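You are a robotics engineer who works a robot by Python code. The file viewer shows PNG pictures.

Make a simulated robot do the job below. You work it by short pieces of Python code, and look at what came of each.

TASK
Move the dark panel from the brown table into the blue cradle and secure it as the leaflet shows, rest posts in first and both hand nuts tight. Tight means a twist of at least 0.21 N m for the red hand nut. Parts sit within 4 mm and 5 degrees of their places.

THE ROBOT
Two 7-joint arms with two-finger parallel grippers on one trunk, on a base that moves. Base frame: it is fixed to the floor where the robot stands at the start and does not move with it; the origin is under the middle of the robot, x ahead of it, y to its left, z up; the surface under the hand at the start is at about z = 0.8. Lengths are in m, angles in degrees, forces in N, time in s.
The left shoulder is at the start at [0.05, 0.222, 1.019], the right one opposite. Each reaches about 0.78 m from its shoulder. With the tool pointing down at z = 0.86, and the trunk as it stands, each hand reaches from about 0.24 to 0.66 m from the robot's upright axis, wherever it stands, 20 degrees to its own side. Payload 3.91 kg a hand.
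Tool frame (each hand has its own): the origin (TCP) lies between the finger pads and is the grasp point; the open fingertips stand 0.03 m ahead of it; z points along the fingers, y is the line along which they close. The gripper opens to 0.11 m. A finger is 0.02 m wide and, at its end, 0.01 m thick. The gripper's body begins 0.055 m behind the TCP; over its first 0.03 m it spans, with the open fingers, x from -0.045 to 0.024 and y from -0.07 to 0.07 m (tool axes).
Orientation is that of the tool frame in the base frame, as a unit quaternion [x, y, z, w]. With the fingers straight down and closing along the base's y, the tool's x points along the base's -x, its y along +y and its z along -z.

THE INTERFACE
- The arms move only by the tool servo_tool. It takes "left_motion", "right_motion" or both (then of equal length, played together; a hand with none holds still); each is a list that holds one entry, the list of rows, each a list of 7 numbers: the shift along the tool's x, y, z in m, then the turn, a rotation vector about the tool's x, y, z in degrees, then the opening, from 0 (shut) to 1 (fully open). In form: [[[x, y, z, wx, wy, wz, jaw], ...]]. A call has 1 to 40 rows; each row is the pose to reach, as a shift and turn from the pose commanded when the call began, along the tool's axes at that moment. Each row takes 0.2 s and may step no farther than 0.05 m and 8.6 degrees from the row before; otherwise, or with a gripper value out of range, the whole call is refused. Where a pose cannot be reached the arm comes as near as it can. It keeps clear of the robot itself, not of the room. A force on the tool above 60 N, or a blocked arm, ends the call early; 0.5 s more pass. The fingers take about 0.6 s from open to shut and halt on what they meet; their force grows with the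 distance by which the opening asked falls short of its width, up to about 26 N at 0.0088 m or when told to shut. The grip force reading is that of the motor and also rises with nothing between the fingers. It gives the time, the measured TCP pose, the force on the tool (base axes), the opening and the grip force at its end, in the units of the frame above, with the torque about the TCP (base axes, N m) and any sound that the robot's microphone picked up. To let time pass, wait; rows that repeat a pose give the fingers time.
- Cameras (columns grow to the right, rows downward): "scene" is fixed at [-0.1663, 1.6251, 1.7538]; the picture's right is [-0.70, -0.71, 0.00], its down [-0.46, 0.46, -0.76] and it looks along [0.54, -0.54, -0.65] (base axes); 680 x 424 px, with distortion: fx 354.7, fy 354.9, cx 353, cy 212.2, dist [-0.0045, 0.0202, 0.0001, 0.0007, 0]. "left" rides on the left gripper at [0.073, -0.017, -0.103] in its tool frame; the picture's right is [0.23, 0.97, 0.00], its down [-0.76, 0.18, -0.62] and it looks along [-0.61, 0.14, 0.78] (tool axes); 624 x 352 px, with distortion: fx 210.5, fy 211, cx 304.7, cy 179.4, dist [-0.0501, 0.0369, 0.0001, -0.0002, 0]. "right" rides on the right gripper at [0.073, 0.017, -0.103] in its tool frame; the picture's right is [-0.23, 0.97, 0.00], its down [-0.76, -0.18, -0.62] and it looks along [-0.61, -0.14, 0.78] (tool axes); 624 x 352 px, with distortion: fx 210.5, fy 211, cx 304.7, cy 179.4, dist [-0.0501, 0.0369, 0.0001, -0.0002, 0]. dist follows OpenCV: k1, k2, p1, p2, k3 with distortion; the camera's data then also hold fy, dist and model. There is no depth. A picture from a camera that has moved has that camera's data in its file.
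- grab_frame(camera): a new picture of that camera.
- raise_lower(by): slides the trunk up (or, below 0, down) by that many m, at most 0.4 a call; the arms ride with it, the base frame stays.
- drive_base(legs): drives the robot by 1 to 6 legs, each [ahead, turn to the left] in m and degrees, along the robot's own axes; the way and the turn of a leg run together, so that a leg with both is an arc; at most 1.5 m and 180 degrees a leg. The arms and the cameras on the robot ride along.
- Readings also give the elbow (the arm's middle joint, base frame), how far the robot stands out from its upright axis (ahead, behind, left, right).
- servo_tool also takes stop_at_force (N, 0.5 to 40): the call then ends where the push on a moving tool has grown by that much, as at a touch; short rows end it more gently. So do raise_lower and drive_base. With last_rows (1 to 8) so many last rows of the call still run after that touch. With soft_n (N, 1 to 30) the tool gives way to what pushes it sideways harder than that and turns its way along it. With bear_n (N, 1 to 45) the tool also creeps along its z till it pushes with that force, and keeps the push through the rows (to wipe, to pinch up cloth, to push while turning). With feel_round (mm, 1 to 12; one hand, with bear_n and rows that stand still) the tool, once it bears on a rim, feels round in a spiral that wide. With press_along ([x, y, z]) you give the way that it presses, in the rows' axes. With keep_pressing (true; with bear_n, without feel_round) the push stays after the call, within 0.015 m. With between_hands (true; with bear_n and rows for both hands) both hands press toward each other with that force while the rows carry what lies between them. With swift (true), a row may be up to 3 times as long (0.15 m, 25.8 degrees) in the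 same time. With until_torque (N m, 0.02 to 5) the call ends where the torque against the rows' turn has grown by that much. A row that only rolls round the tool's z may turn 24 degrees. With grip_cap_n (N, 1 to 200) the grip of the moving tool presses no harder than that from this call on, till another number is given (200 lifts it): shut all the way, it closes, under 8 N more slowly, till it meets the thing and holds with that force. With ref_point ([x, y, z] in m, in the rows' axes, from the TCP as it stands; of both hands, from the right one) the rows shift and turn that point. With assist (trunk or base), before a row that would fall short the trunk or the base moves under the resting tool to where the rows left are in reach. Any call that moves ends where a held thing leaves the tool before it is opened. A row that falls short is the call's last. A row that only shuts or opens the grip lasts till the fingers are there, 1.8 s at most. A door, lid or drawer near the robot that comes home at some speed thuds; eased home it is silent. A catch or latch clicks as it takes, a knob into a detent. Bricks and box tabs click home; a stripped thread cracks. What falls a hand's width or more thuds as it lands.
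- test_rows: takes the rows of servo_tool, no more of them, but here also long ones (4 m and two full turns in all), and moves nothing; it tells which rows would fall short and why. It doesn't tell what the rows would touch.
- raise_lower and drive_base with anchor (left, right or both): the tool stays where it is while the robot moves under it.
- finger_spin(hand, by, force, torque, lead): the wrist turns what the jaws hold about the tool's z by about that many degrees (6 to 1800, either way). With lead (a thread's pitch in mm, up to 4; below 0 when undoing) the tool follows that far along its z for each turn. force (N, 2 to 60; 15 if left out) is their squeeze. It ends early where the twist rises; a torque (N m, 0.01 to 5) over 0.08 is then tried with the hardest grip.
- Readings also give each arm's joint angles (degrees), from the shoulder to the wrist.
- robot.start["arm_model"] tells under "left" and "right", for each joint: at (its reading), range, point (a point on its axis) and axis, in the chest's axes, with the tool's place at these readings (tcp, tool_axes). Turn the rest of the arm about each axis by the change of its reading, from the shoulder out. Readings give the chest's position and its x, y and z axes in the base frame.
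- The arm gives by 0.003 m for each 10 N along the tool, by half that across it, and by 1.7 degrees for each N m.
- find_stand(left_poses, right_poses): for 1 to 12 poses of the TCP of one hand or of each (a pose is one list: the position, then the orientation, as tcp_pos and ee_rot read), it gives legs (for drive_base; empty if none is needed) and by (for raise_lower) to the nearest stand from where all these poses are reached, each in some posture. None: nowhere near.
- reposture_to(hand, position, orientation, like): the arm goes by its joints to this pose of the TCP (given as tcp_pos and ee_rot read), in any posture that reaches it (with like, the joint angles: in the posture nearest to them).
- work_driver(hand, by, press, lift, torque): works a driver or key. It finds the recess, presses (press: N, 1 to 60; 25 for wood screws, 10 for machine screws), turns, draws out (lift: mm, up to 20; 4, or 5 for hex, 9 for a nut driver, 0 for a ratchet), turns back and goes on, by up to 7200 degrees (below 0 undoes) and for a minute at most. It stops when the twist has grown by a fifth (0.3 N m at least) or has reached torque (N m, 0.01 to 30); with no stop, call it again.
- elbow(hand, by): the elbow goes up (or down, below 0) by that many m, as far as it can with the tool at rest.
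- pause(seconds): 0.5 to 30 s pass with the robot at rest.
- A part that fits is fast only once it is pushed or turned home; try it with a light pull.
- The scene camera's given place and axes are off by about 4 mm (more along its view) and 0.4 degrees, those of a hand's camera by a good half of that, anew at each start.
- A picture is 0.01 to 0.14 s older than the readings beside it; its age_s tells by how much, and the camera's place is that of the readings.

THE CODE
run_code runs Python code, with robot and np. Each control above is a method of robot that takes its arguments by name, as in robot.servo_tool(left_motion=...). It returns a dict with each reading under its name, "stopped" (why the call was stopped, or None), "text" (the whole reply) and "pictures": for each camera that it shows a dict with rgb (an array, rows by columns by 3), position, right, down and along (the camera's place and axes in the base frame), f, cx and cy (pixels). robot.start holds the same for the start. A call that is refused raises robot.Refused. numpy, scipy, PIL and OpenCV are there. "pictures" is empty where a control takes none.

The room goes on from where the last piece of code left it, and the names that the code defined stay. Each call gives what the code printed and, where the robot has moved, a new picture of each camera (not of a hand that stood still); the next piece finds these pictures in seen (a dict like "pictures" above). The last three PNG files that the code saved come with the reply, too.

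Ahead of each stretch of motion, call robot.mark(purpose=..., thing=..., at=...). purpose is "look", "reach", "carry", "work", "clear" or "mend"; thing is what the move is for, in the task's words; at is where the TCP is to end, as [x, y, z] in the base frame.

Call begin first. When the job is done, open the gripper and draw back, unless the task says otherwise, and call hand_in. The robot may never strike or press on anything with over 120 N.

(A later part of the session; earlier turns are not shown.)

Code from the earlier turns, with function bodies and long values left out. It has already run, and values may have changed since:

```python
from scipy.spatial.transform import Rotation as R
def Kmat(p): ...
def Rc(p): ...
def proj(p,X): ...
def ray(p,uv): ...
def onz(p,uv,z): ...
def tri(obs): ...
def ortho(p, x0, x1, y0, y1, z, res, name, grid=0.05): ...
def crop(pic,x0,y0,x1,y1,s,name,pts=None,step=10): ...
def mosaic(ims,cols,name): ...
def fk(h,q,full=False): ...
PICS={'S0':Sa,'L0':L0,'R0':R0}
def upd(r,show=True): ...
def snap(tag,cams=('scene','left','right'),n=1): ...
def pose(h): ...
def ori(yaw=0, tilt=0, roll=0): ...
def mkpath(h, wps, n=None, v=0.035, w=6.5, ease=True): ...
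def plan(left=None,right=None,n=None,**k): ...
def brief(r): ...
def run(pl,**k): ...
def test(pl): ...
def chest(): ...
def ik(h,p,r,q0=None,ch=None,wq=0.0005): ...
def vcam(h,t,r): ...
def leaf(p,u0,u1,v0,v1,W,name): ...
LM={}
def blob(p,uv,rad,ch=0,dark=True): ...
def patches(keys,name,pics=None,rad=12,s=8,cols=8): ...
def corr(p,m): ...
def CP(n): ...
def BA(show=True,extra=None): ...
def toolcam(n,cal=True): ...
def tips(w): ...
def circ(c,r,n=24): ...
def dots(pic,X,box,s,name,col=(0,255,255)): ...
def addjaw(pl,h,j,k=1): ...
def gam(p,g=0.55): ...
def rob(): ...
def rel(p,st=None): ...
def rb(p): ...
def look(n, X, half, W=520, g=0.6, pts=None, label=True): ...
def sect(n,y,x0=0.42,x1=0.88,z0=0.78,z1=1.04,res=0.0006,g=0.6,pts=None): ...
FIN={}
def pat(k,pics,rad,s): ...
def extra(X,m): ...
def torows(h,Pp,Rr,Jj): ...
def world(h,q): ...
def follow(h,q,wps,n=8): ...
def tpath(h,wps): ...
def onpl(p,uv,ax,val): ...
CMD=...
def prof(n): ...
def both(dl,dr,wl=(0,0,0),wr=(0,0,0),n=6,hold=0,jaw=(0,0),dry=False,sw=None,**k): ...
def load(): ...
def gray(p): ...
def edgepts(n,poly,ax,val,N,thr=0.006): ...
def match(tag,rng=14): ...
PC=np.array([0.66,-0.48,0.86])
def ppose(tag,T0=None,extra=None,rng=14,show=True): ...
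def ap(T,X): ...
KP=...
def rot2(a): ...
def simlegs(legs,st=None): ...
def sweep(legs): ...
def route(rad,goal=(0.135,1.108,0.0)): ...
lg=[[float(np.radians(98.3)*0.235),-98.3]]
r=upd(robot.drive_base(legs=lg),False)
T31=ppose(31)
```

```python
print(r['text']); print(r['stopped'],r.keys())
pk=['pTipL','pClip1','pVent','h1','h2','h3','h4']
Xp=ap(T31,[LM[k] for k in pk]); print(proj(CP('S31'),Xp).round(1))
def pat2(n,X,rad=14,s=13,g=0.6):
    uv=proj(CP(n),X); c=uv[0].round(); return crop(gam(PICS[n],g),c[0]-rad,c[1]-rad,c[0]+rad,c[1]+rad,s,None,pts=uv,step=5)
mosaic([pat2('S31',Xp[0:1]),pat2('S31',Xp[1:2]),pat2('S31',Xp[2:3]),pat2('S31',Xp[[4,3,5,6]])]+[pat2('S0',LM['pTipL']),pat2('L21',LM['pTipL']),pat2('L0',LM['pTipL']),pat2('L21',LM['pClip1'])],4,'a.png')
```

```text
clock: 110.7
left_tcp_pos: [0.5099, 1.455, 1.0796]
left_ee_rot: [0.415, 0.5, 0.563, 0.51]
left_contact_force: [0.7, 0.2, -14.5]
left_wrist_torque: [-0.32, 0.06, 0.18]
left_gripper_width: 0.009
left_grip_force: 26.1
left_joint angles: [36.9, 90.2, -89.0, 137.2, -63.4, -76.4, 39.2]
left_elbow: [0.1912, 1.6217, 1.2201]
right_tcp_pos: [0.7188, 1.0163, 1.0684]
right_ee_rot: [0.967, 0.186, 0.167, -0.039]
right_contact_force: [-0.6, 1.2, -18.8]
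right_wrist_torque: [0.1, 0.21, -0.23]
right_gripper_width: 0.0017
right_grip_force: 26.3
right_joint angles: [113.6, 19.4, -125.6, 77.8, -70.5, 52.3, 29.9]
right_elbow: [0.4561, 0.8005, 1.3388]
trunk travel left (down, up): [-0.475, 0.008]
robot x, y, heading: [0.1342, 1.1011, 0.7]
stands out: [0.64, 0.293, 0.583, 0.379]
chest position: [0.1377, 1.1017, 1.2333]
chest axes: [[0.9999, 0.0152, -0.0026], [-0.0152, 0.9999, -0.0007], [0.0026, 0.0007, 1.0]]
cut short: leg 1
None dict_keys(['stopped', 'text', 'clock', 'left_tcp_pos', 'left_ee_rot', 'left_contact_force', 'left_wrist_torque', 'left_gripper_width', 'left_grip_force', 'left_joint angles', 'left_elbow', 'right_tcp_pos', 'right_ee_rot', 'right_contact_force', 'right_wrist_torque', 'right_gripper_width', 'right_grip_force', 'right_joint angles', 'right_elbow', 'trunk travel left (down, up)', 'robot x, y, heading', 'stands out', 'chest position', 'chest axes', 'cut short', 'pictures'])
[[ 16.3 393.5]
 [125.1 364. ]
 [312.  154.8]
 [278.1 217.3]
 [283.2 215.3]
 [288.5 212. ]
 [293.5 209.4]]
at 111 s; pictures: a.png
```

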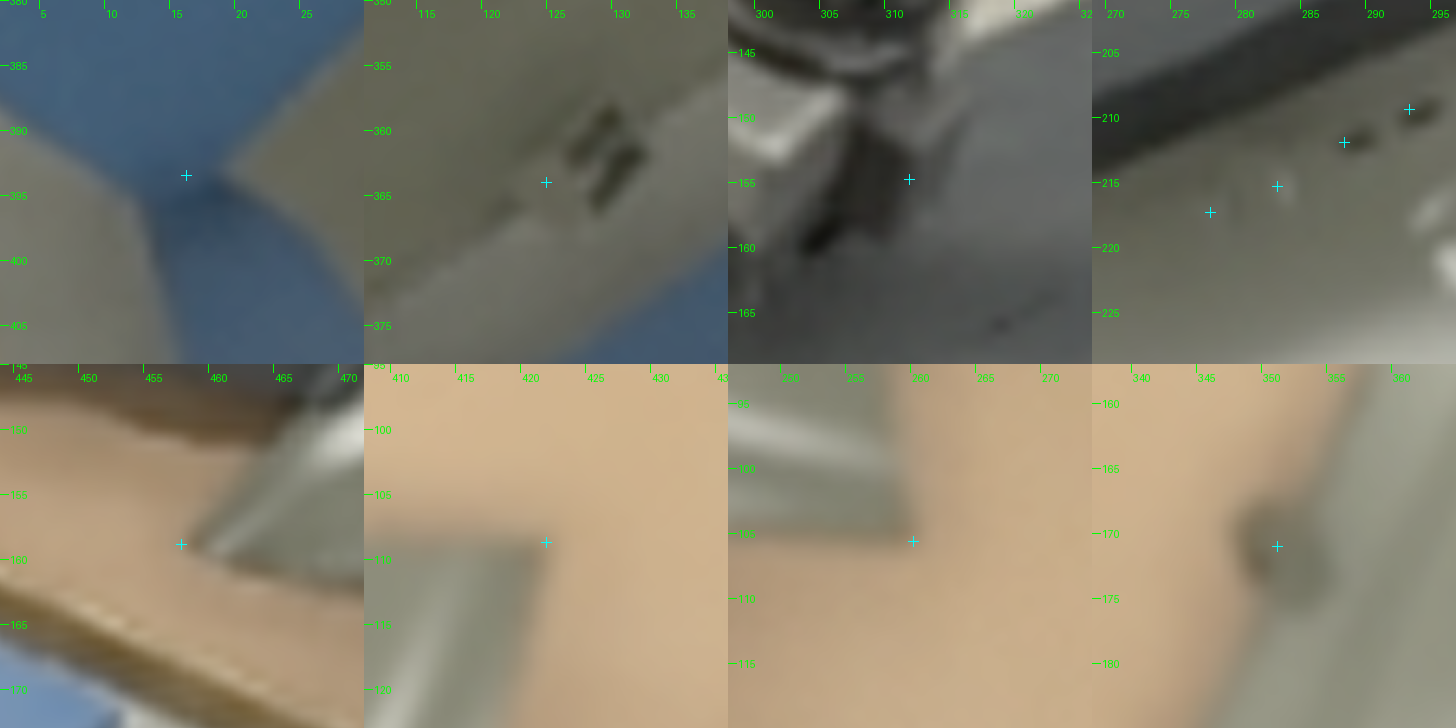

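```python
print('corner',tri([(CP('L0'),(251.5,177)),(CP('L21'),(517,140)),(CP('L18'),(224,112))]))
print('tower',tri([(CP('S0'),(14.5,360)),(CP('L3'),(509.5,198.5))]),tri([(CP('S0'),(11.3,346.3)),(CP('L3'),(498.5,208.7))]))
PINL=np.array([0.8868,1.5682,0.8456]); PINR=np.array([0.8902,0.7181,0.8456])
def goal(dz,off=(0,0)):
    a=KP['hL']-KP['hR']; b=PINL-PINR; Rr=R.from_euler('z',np.arctan2(b[1],b[0])-np.arctan2(a[1],a[0]))
    return Rr,PINL+[off[0],off[1],dz]+Rr.apply(PC-KP['hL'])
def towards(T,G):
    dR=G[0]*T[0].inv(); w=dR.as_rotvec(degrees=True); d=[dR.apply(pose(h)[0]-T[1])+G[1]-pose(h)[0] for h in('left','right')]; print('move',d,w); return d,w
d,w=towards(T31,goal(0.13))
both(*d,wl=w,wr=w,n=8,dry=True)
r=both(*d,wl=w,wr=w,n=8)
if not r['stopped']:
    r=upd(robot.raise_lower(by=-0.085,stop_at_force=8),False); brief(r)
snap(32,n=4); T32=ppose(32)
Xp=ap(T32,[LM[k] for k in pk])
mosaic([pat2('S32',Xp[0:1]),pat2('S32',Xp[1:2]),pat2('S32',Xp[2:3]),pat2('S32',Xp[[4,3,5,6]])],4,'c.png')
crop(gam(PICS['S32'],0.7),0,100,480,424,3.2,'a.png',step=20)
crop(gam(PICS['L32'],0.6),140,0,300,210,5,'b.png',pts=proj(CP('L32'),[PINL,PINL+[0,0,.02],ap(T32,KP['hL'])]))
```

```text
corner (array([0.7398, 0.183 , 0.8377]), [array([-1. ,  2.5]), array([-3.5, -1.9]), array([-0. ,  0.7])])
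tower (array([0.7109, 1.8936, 0.9134]), [array([-0.5, -0.4]), array([-0.1, -0.6])]) (array([0.7448, 1.8884, 0.9216]), [array([0.7, 0.6]), array([0.2, 0.8])])
move [array([ 0.0601,  0.0056, -0.0277]), array([ 0.0546,  0.003 , -0.0272])] [-0.2426  0.3844 -0.708 ]
every row is in reach
clock: 112.7
left_tcp_pos: [0.5708, 1.4599, 1.0502]
left_ee_rot: [0.421, 0.501, 0.556, 0.513]
left_contact_force: [-2.2, 2.1, -13.4]
left_wrist_torque: [-0.37, 0.06, -0.13]
left_gripper_width: 0.0091
left_grip_force: 25.9
left_joint angles: [39.4, 80.9, -85.1, 124.3, -59.9, -69.4, 40.4]
right_tcp_pos: [0.7739, 1.0185, 1.0402]
right_ee_rot: [0.97, 0.18, 0.162, -0.036]
right_contact_force: [2.3, -1.6, -19.0]
right_wrist_torque: [0.06, 0.3, -0.31]
right_gripper_width: 0.0017
right_grip_force: 26.2
right_joint angles: [103.4, 11.9, -122.4, 56.0, -67.2, 55.6, 18.5]
left joints allow a turn about the tool's z of: [210.0, -130.0]
right joints allow a turn about the tool's z of: [160.0, -190.0]
trunk travel left (down, up): [-0.475, 0.008]
robot x, y, heading: [0.1344, 1.1011, 0.7]
chest position: [0.1388, 1.1026, 1.232]
clock: 118.4
left_tcp_pos: [0.5705, 1.4601, 0.9663]
left_ee_rot: [0.421, 0.5, 0.557, 0.512]
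left_contact_force: [-2.0, 2.2, -14.1]
left_wrist_torque: [-0.32, 0.09, -0.17]
left_gripper_width: 0.0091
left_grip_force: 26.6
left_joint angles: [41.7, 81.2, -87.5, 124.5, -59.6, -69.5, 40.5]
right_tcp_pos: [0.7723, 1.0206, 0.9548]
right_ee_rot: [0.97, 0.18, 0.162, -0.037]
right_contact_force: [2.0, -2.2, -19.1]
right_wrist_torque: [0.08, 0.18, -0.35]
right_gripper_width: 0.002
right_grip_force: 25.5
right_joint angles: [103.7, 11.8, -123.2, 56.2, -66.5, 55.2, 18.3]
trunk travel left (down, up): [-0.39, 0.093]
robot x, y, heading: [0.1344, 1.1011, 0.7]
chest position: [0.1385, 1.1022, 1.1471]
120 pts, med res 0.23324228238847677 noise [-0.   0.6  1.6  0.6  1.  -0.  -1.4  0.3  0.6 -0.2 -0.8  0.6] rot [ 0.08  0.15 -0.53]
   hL [0.8867 1.5686 0.8885] [0.0418 1.6898 0.085 ]
   hR [0.8874 0.7187 0.8873] [0.034  1.6898 0.0838]
   flL [0.9022 1.7197 0.8872] [0.0432 1.6897 0.0852]
   tipL [0.5445 1.863  0.8884] [0.0445 1.693  0.0864]
   cornR [0.5111 0.4032 0.8873] [0.0311 1.6932 0.0843]
   front [0.467  1.0437 0.8904] [0.037  1.6937 0.0854]
at 118 s; pictures: scene, right, left, c.png, a.png, b.png
```

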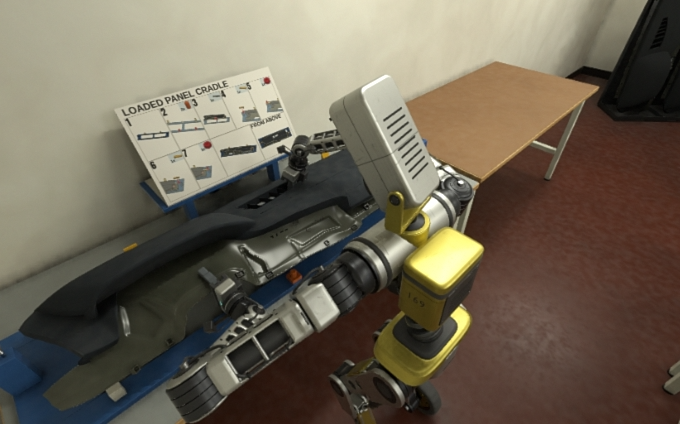

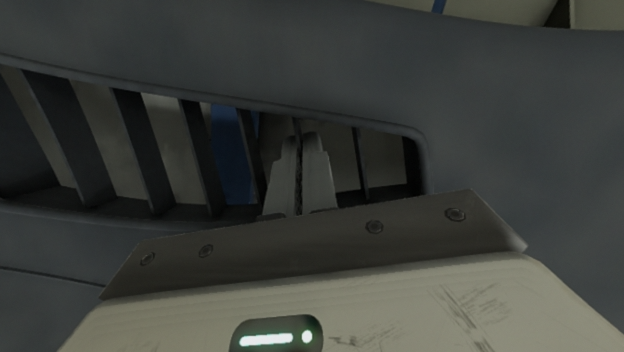

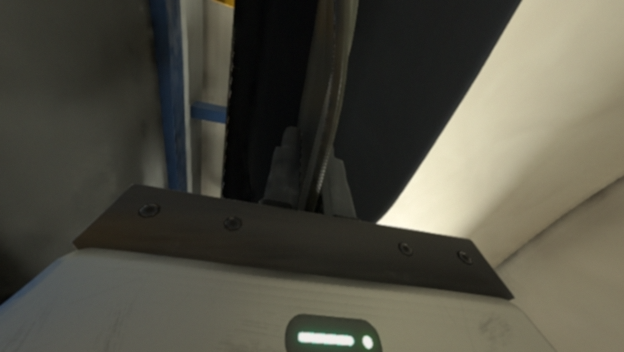

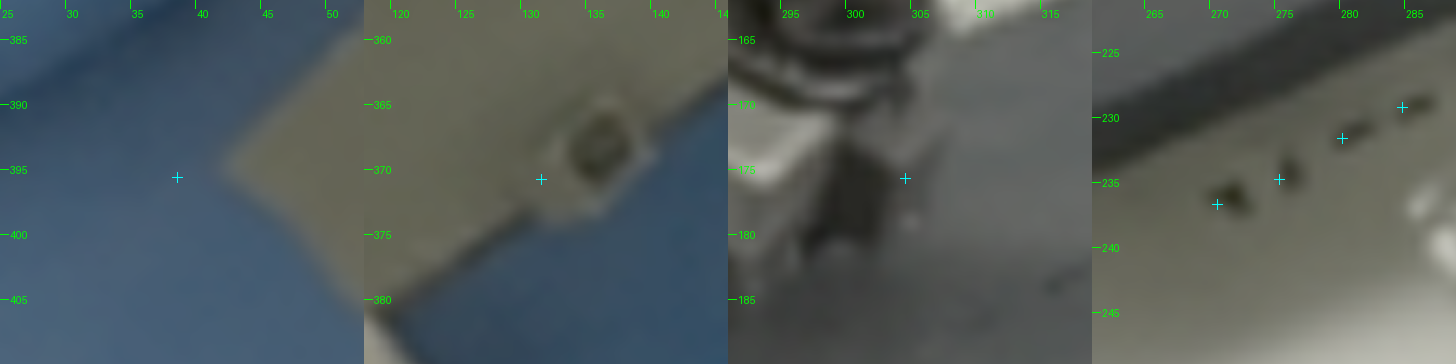

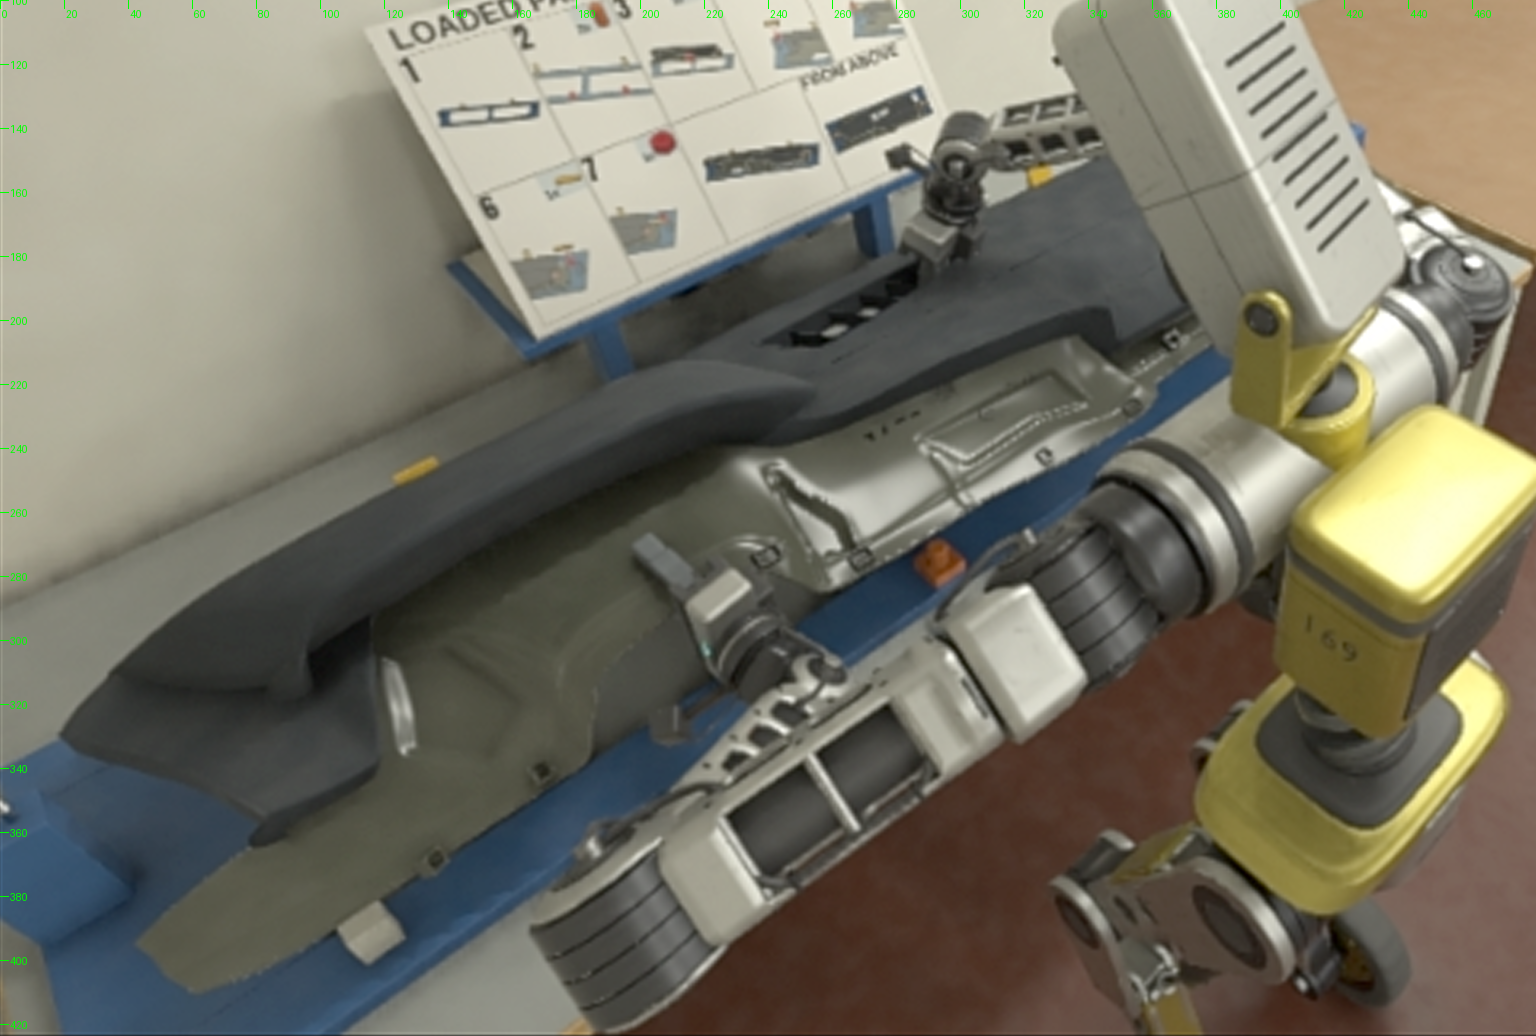

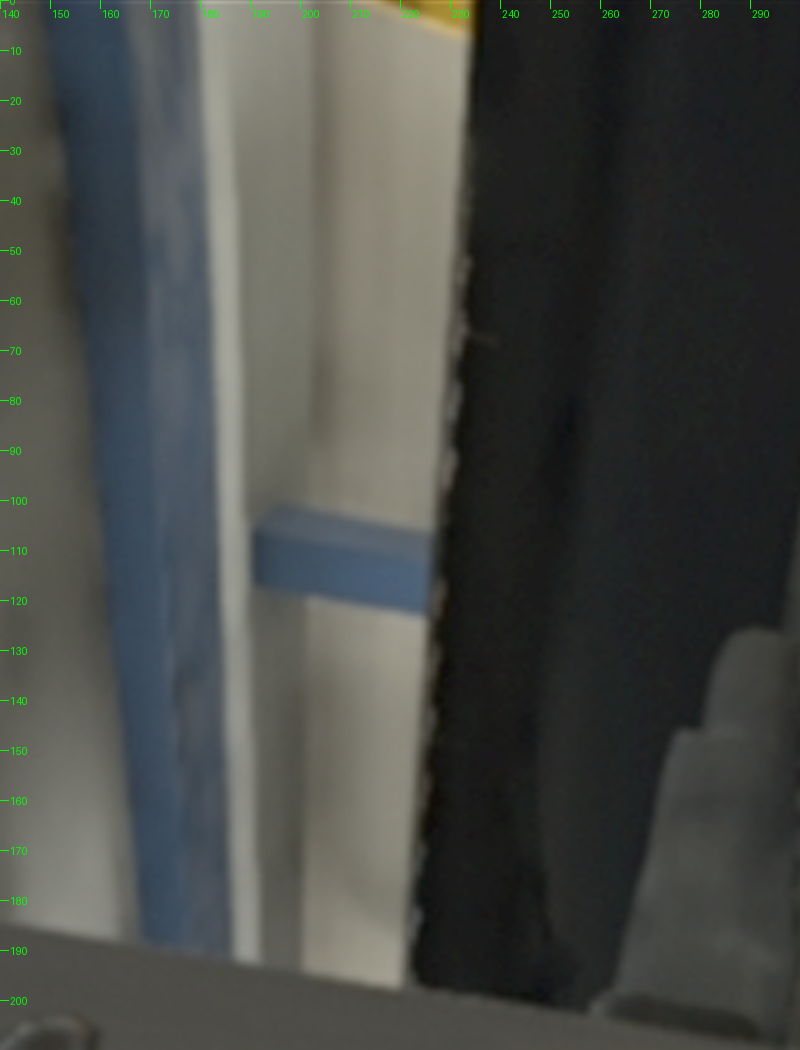

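```python
snap(32,n=8)
def line(a,b,n=30): return np.linspace(np.array(a,float),np.array(b,float),n)
ex=np.array([0.3,0.0015,0])
Xb=np.r_[line(LM['cA'],LM['cA']+ex,40),line(LM['cB'],LM['cB']+ex,40)]
Xs=ap(T32,[LM['s5'],LM['s6']]+list(FIN.values()))
a=dots(gam(CP('R32'),0.5),np.r_[Xb,Xs],(170,80,330,220),5,None)
b=dots(gam(CP('R31'),0.5),np.r_[Xb,ap(T31,list(FIN.values()))],(170,80,330,220),5,None)
c_=dots(gam(CP('L17'),0.7),Xb,(120,10,280,150),5,None)
d_=dots(gam(CP('R24'),0.6),np.array([LM['s%d'%i] for i in(4,5,6,7)]),(370,0,570,60),4,None)
mosaic([a,b,c_,d_],2,'a.png')
print('guide',tri([(CP('S0'),(135.7,242.5)),(CP('R3'),(556.5,199.3)),(CP('R16'),(361.5,191))]),tri([(CP('S0'),(122.7,248.8)),(CP('R3'),(579.5,195.5)),(CP('R16'),(370.5,192))]))
print('guide edge in L32',onpl(CP('L32'),[(233,7.5),(220,1.8)],0,0.908))
print('leg',onz(CP('L32'),[(190,117)],0.78),onz(CP('L31'),[(146,101)],0.78),onz(CP('R5'),[(383,193)],0.78))
```

```text
guide (array([0.9272, 1.5459, 0.9069]), [array([-0.1, -0.2]), array([-0.9,  0.1]), array([ 0.4, -0.1])]) (array([0.9229, 1.5859, 0.9086]), [array([0.2, 0. ]), array([1.3, 0.2]), array([-0.3, -0.2])])
guide edge in L32 [[0.908  1.5481 0.8834]
 [0.908  1.5495 0.8639]]
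leg [1.0475 1.302  0.78  ] [1.0419 1.3057 0.78  ] [1.0429 1.3089 0.78  ]
at 118 s; pictures: a.png
```

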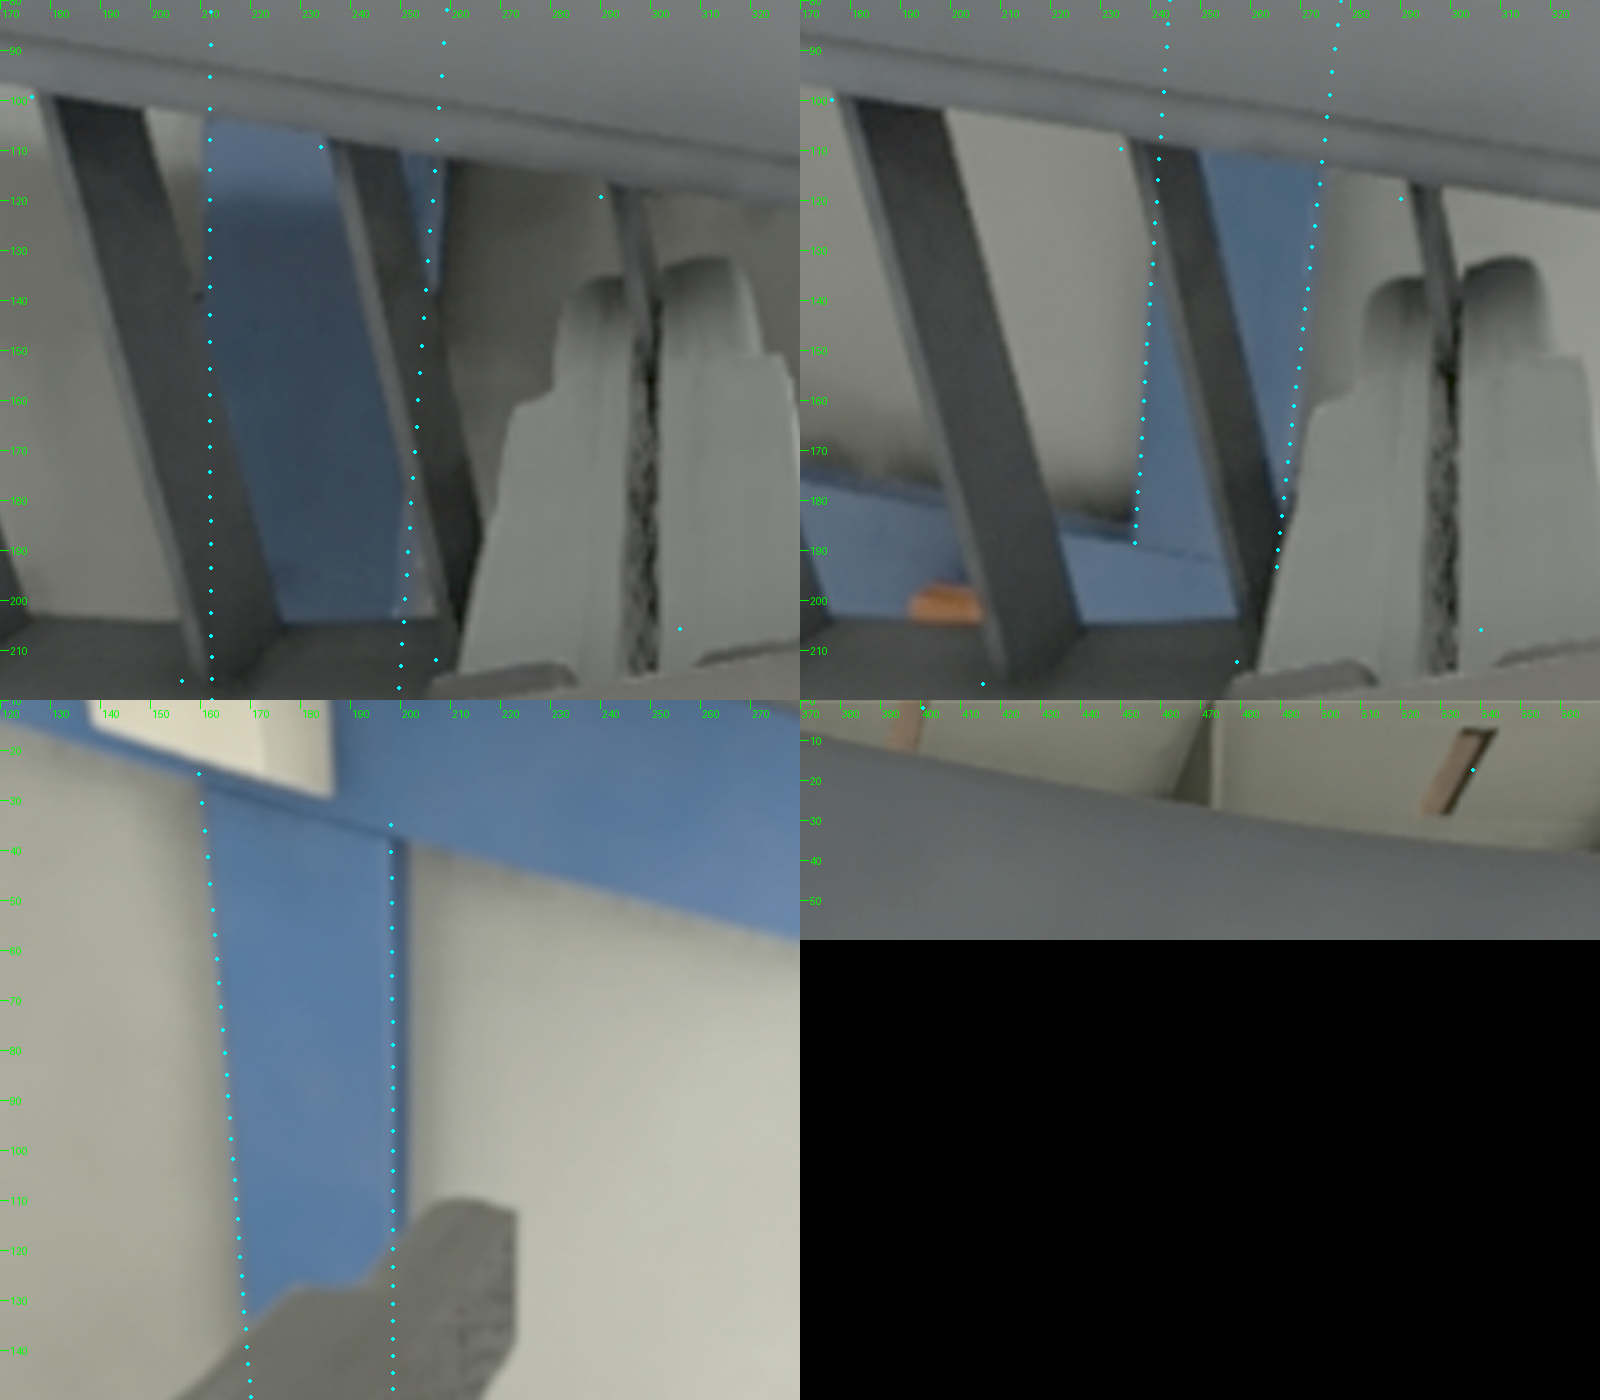

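```python
Xs=ap(T32,[LM['s5'],LM['s6']])
a=ortho(gam(CP('R32'),0.5),0.85,0.91,0.80,0.98,0.8905,0.00012,None,0.01)
b=ortho(gam(CP('R26'),0.5),0.815,0.875,-0.89,-0.71,0.807,0.00012,None,0.01)
c_=ortho(gam(CP('R24'),0.5),0.815,0.875,-0.89,-0.71,0.807,0.00012,None,0.01)
mosaic([a,b,c_],1,'a.png'); print(Xs,LM['s5'],LM['s6'])
SO={'pTipL':(42,395),'h1':(271.6,236.3),'h2':(276.2,234.2),'h3':(281.2,231.3),'h4':(285.9,229.0)}
def ex32(A,cams):
    o=[((proj(CP('S32'),A([LM[k] for k in SO]))-np.array(list(SO.values())))/np.array([1.0,1,1,1,1])[:,None]).ravel()]
    for uv in((210.3,106),(210.3,130)):
        X=onz(cams['R'],uv,0.8); o.append([(X[1]-(LM['cB'][1]+(X[0]-LM['cB'][0])*0.005))/0.0007])
    X=onz(cams['R'],(249.3,198),0.8); o.append([(X[1]-(LM['cA'][1]+(X[0]-LM['cA'][0])*0.005))/0.0007])
    o=np.concatenate(o); ex32.o=o; return o
T32b=ppose(32,extra=ex32); print(ex32.o.round(1))
```

```text
[[0.8868 0.9482 0.891 ]
 [0.8864 0.8183 0.8908]] [ 0.8507 -0.7416  0.8069] [ 0.8515 -0.8715  0.8069]
120 pts, med res 0.21078628782815254 noise [-1.8  2.5  1.8  0.2  0.8 -0.7  1.5  0.4  0.6 -1.1  0.3  0.8] rot [-0.09  0.25 -0.48]
   hL [0.8861 1.5657 0.8866] [0.0412 1.6869 0.0831]
   hR [0.8875 0.7158 0.8879] [0.0341 1.6869 0.0844]
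   flL [0.9014 1.7168 0.8848] [0.0424 1.6868 0.0828]
   tipL [0.5436 1.8598 0.8862] [0.0436 1.6898 0.0842]
   cornR [0.5114 0.4    0.8895] [0.0314 1.69   0.0865]
   front [0.4668 1.0404 0.8907] [0.0368 1.6904 0.0857]
[-0.9  0.3 -0.1  0.1  0.   0.3 -0.2  0.  -0.2 -0.1  0.5  0.7  1.5]
at 118 s; pictures: a.png
```

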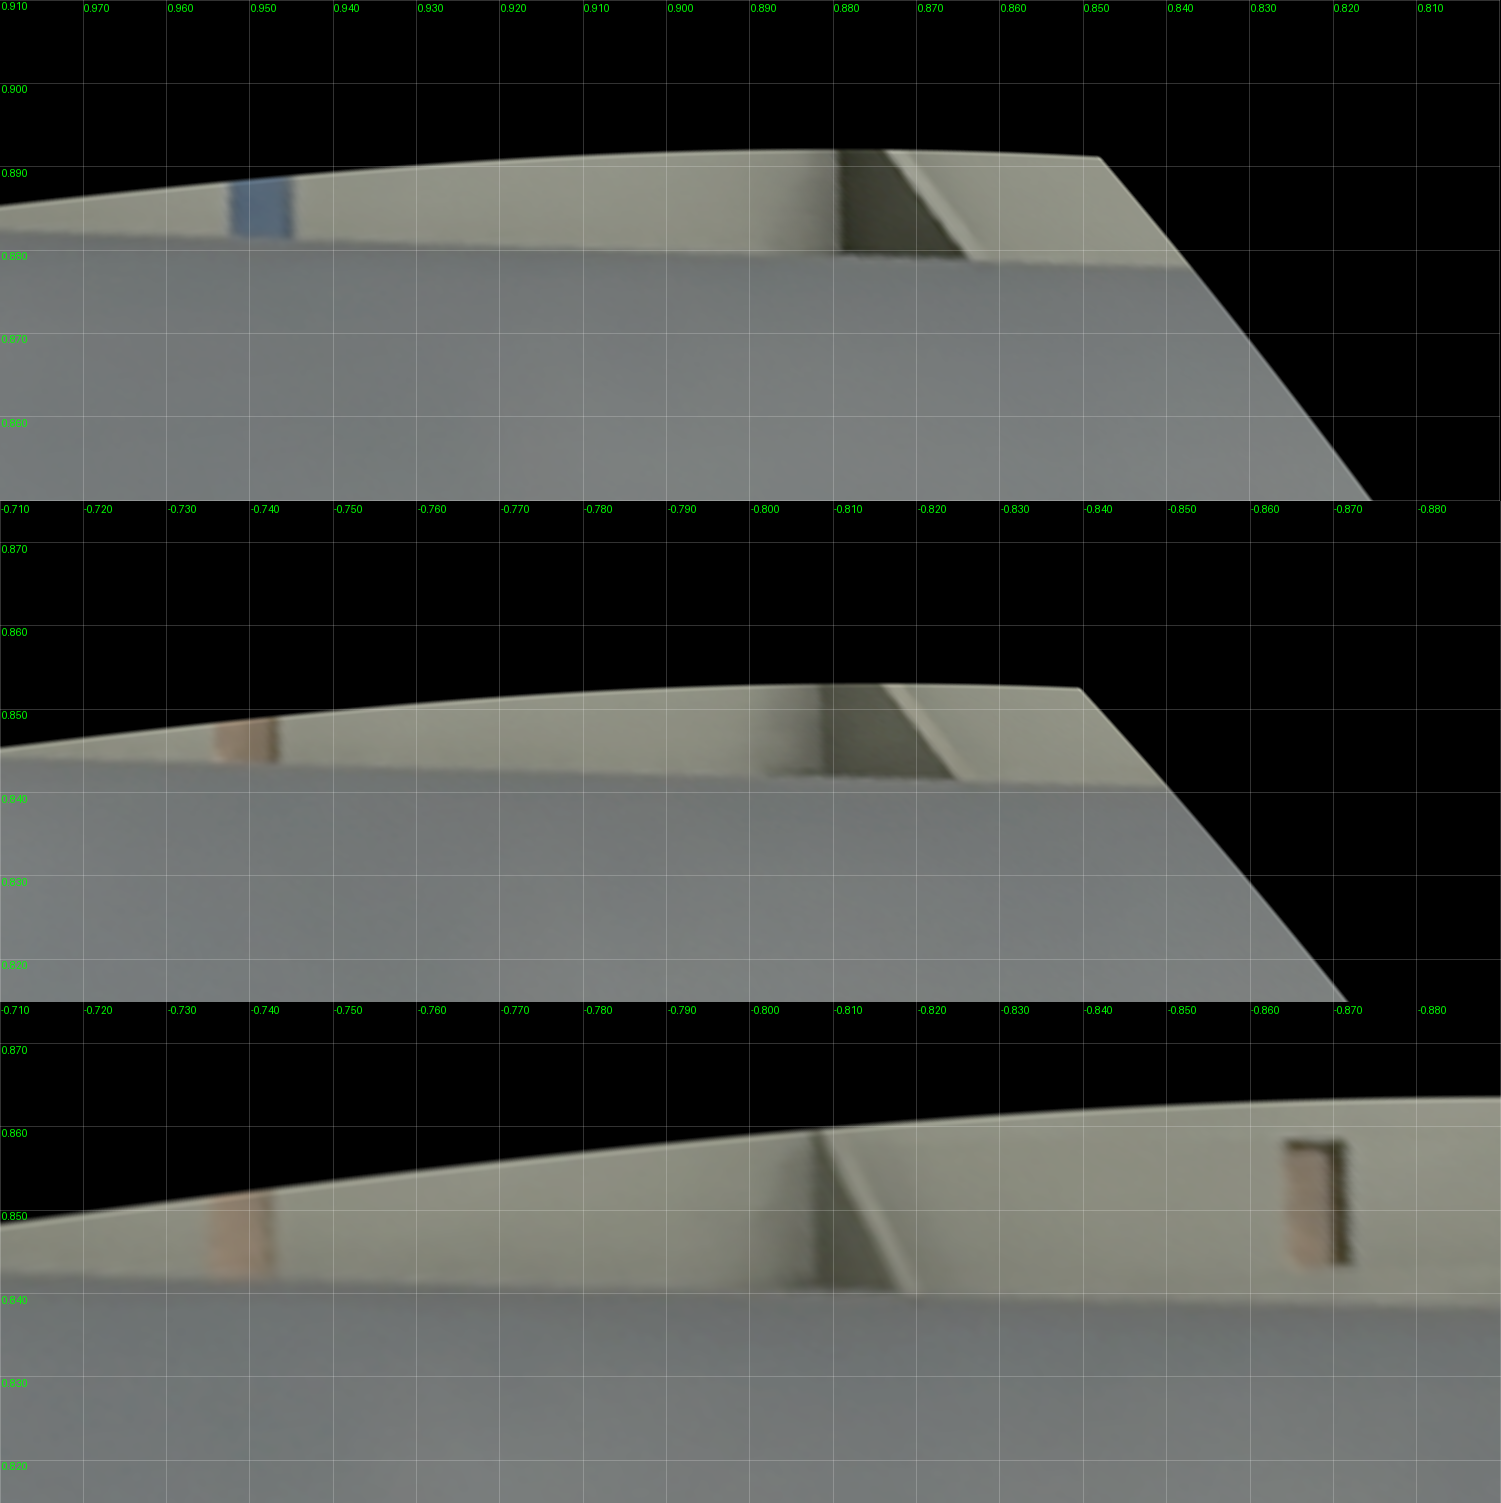

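```python
d,w=towards((T32b[0],T32b[1]+[0,0.0007,0]),goal(0.030))
pl={}
for h,dd in zip(('left','right'),d):
    ri=CMD[h][1].inv(); rows=[]
    for a in(1/3,2/3,1): rows.append([*map(float,ri.apply(dd*a)),*map(float,ri.apply(w*a)),0.0])
    for i in range(1,15): rows.append([*map(float,ri.apply(dd+[0,0,-0.0025*i])),*map(float,ri.apply(w)),0.0])
    pl[h+'_motion']=[rows]; CMD[h][1]=R.from_rotvec(w,degrees=True)*CMD[h][1]
test(pl)
r=run(pl,stop_at_force=9)
snap(33,n=4); T33=ppose(33)
Xp=ap(T33,[LM[k] for k in pk])
mosaic([pat2('S33',Xp[0:1]),pat2('S33',Xp[1:2]),pat2('S33',Xp[2:3]),pat2('S33',Xp[[4,3,5,6]])],4,'c.png')
crop(gam(PICS['S33'],0.7),0,100,480,424,3.2,'a.png',step=20)
crop(gam(PICS['L33'],0.6),140,0,300,210,5,'b.png',pts=proj(CP('L33'),[[0.871,1.5455,0.8456],[0.871,1.5455,0.80],[0.903,1.5455,0.8456]]))
```

```text
move [array([ 0.0006,  0.0009, -0.0126]), array([ 0.0017,  0.0014, -0.0123])] [ 0.0868 -0.2518  0.1346]
every row is in reach
clock: 122.3
left_tcp_pos: [0.5693, 1.4609, 0.9192]
left_ee_rot: [0.416, 0.496, 0.561, 0.516]
left_contact_force: [-1.3, 0.8, -13.4]
left_wrist_torque: [-0.33, -0.47, -0.21]
left_gripper_width: 0.0091
left_grip_force: 26.5
left_joint angles: [37.3, 74.7, -89.3, 115.5, -65.8, -73.4, 45.4]
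right_tcp_pos: [0.775, 1.0213, 0.9131]
right_ee_rot: [0.968, 0.181, 0.172, -0.037]
right_contact_force: [-1.2, -1.0, -11.4]
right_wrist_torque: [0.06, -0.25, -0.33]
right_gripper_width: 0.002
right_grip_force: 25.8
right_joint angles: [99.1, 10.9, -124.5, 55.0, -69.1, 50.1, 19.3]
left joints allow a turn about the tool's z of: [220.0, -130.0]
right joints allow a turn about the tool's z of: [160.0, -190.0]
trunk travel left (down, up): [-0.39, 0.093]
robot x, y, heading: [0.1344, 1.1011, 0.7]
chest position: [0.1371, 1.1017, 1.147]
132 pts, med res 0.16517593946562004 noise [ 0.4  1.   2.1  0.2  2.  -0.5 -2.  -0.   1.2  0.2 -0.5  1. ] rot [-0.   -1.19 -0.32]
   hL [0.8883 1.5683 0.8474] [0.0434 1.6895 0.0439]
   hR [0.892  0.7183 0.8476] [0.0386 1.6894 0.0441]
   flL [0.9033 1.7194 0.8462] [0.0443 1.6894 0.0442]
   tipL [0.5451 1.8614 0.8387] [0.0451 1.6914 0.0367]
   cornR [0.5169 0.4016 0.8394] [0.0369 1.6916 0.0364]
   front [0.4704 1.0418 0.8404] [0.0404 1.6918 0.0354]
at 122 s; pictures: scene, right, left, c.png, a.png, b.png
```

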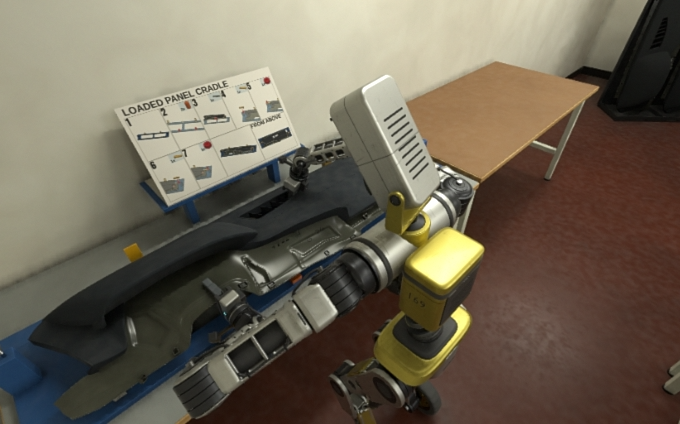

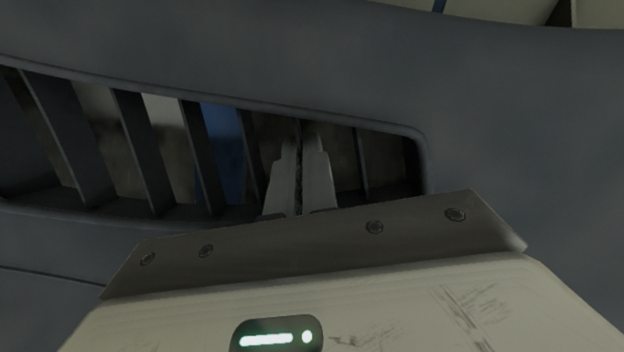

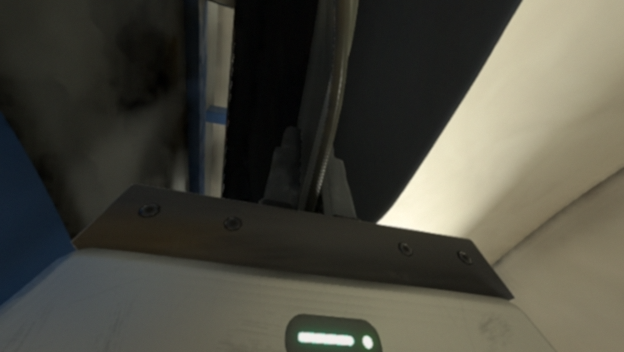

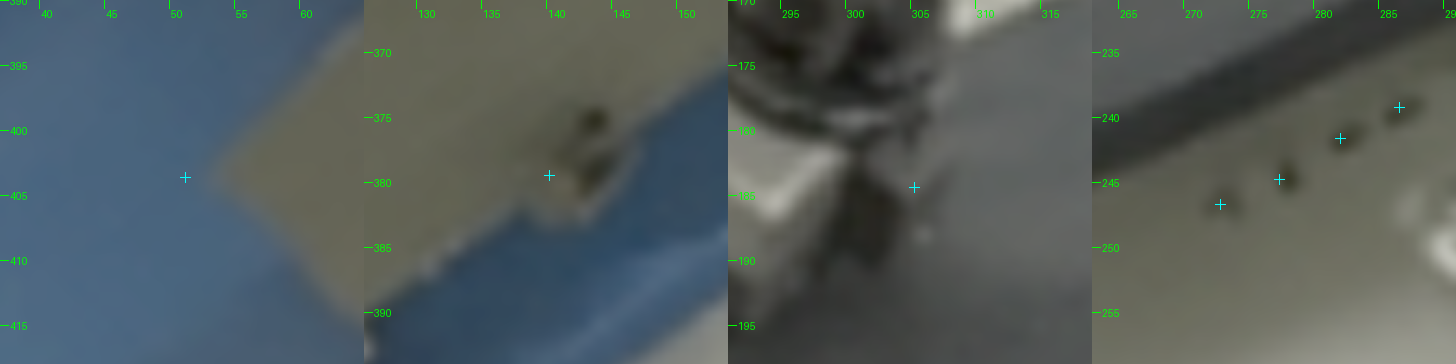

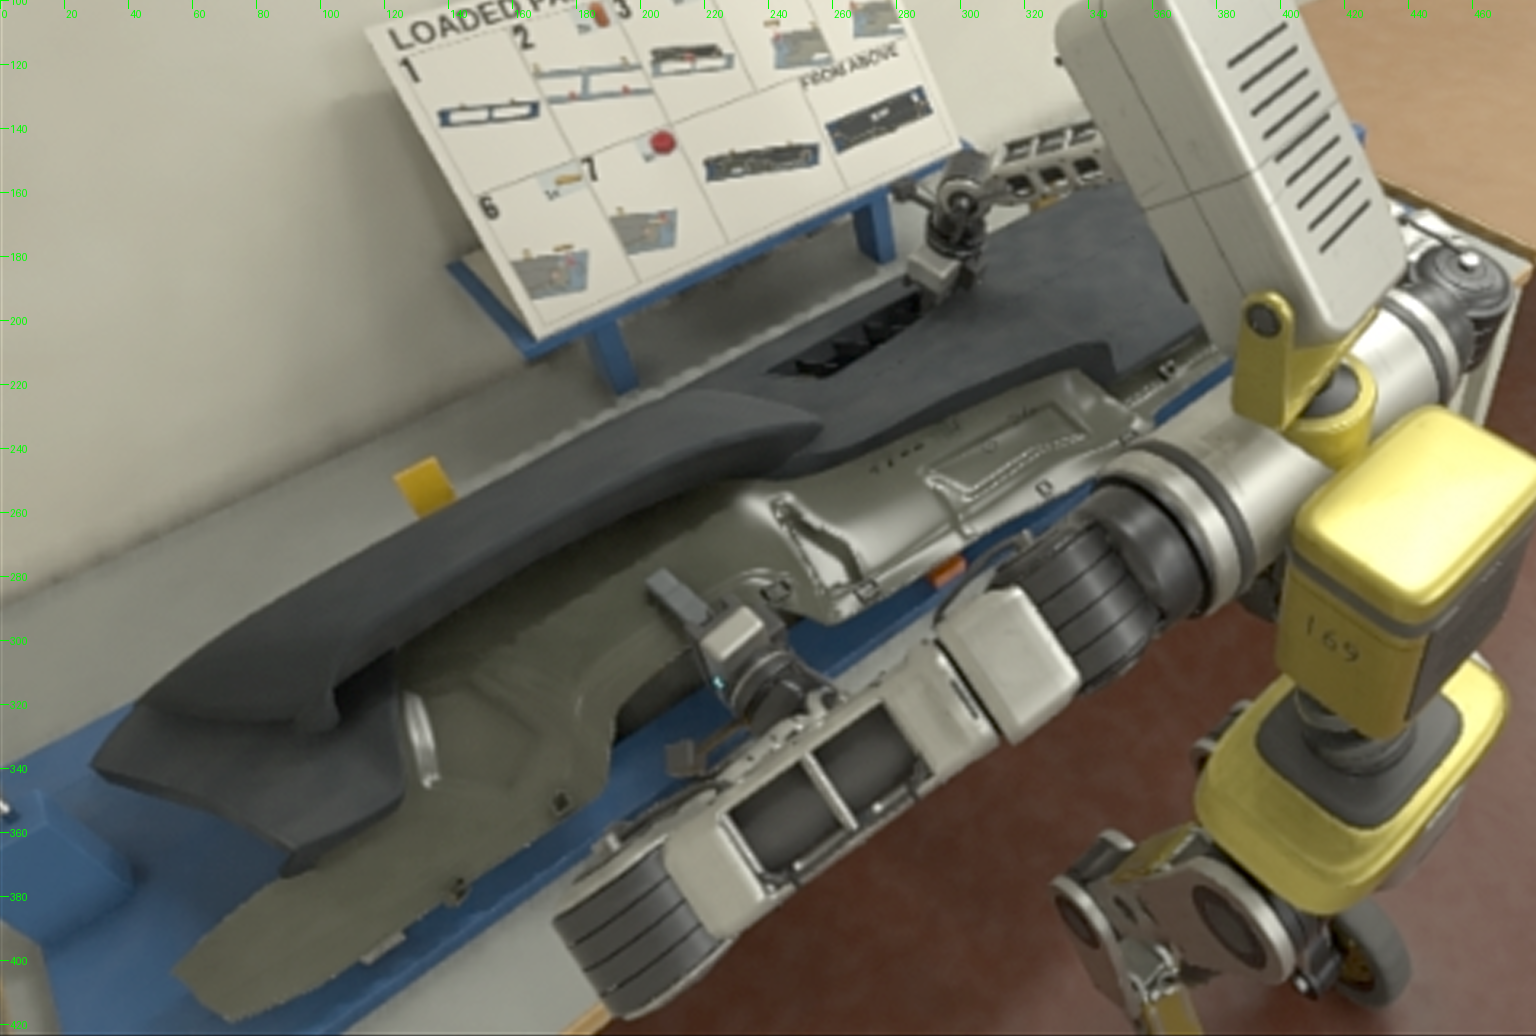

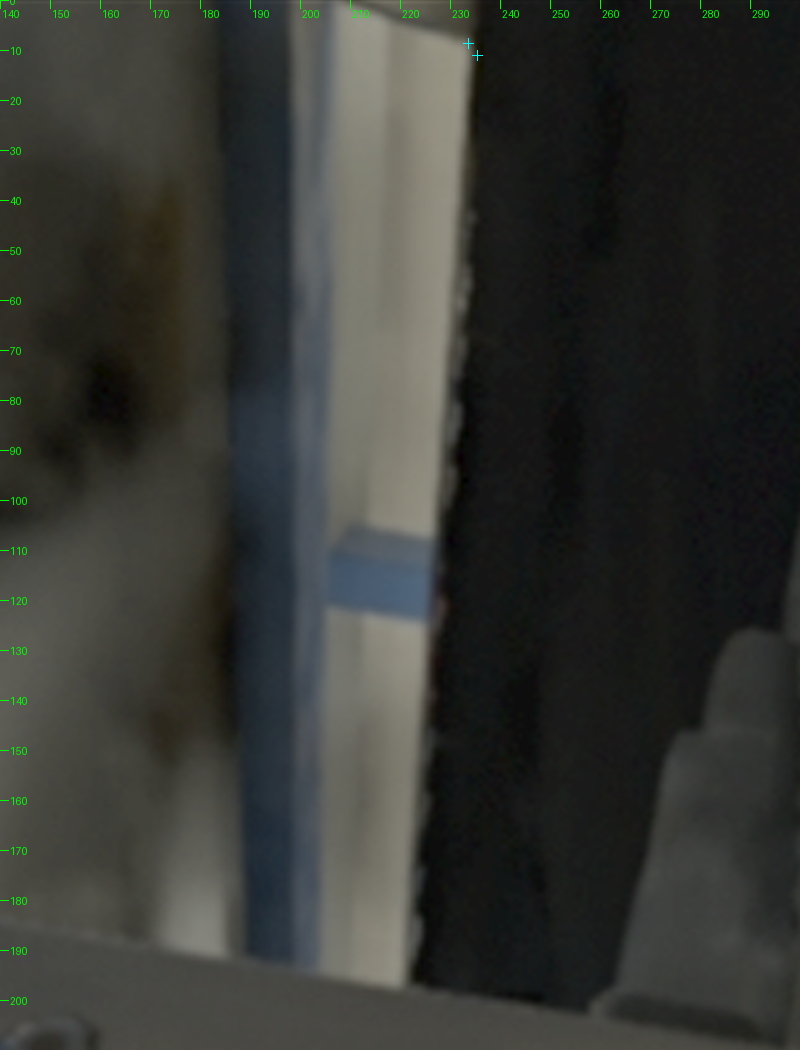

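```python
r=both([0,0,-0.006],[-0.0005,0,-0.005],wl=(-0.4,-1.0,0),wr=(0,-0.7,-0.3),n=5,hold=2,stop_at_force=16); load()
snap(34,n=4); T34=ppose(34)
crop(gam(PICS['S34'],0.7),0,100,480,424,3.2,'a.png',step=20)
```

```text
clock: 123.9
left_tcp_pos: [0.5694, 1.4616, 0.913]
left_ee_rot: [0.41, 0.492, 0.565, 0.52]
left_contact_force: [0.3, 1.4, -16.0]
left_mean force: [-0.33, 1.22, -15.39]
left_wrist_torque: [-0.15, -0.77, -0.03]
left_gripper_width: 0.0091
left_grip_force: 25.9
left_joint angles: [36.6, 73.6, -89.5, 113.9, -67.2, -74.5, 46.5]
right_tcp_pos: [0.7729, 1.0204, 0.9091]
right_ee_rot: [0.967, 0.179, 0.179, -0.036]
right_contact_force: [-0.7, -0.5, -4.0]
right_mean force: [-0.87, -1.38, -4.9]
right_wrist_torque: [0.09, -0.38, -0.07]
right_gripper_width: 0.002
right_grip_force: 25.7
right_joint angles: [99.2, 11.3, -125.1, 56.4, -70.1, 48.6, 20.7]
left joints allow a turn about the tool's z of: [220.0, -120.0]
right joints allow a turn about the tool's z of: [160.0, -190.0]
trunk travel left (down, up): [-0.39, 0.093]
robot x, y, heading: [0.1344, 1.1011, 0.7]
chest position: [0.1367, 1.102, 1.147]
F [ -1.2   -0.16 -20.29] COM 0.5618033021192707 1.3582425825529818
136 pts, med res 0.19986013173433978 noise [ 0.2  0.8  3.5  0.5  1.6 -0.5 -2.3  0.2  1.1  0.  -0.8  0.5] rot [ 0.03 -2.09 -0.41]
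   hL [0.8887 1.5695 0.8464] [0.0438 1.6907 0.0429]
   hR [0.8912 0.7196 0.8463] [0.0378 1.6907 0.0428]
   flL [0.904  1.7206 0.8455] [0.045  1.6906 0.0435]
   tipL [0.5462 1.8632 0.8325] [0.0462 1.6932 0.0305]
   cornR [0.5158 0.4034 0.832 ] [0.0358 1.6934 0.029 ]
   front [0.4703 1.0437 0.8325] [0.0403 1.6937 0.0275]
at 124 s; pictures: scene, left, a.png
```

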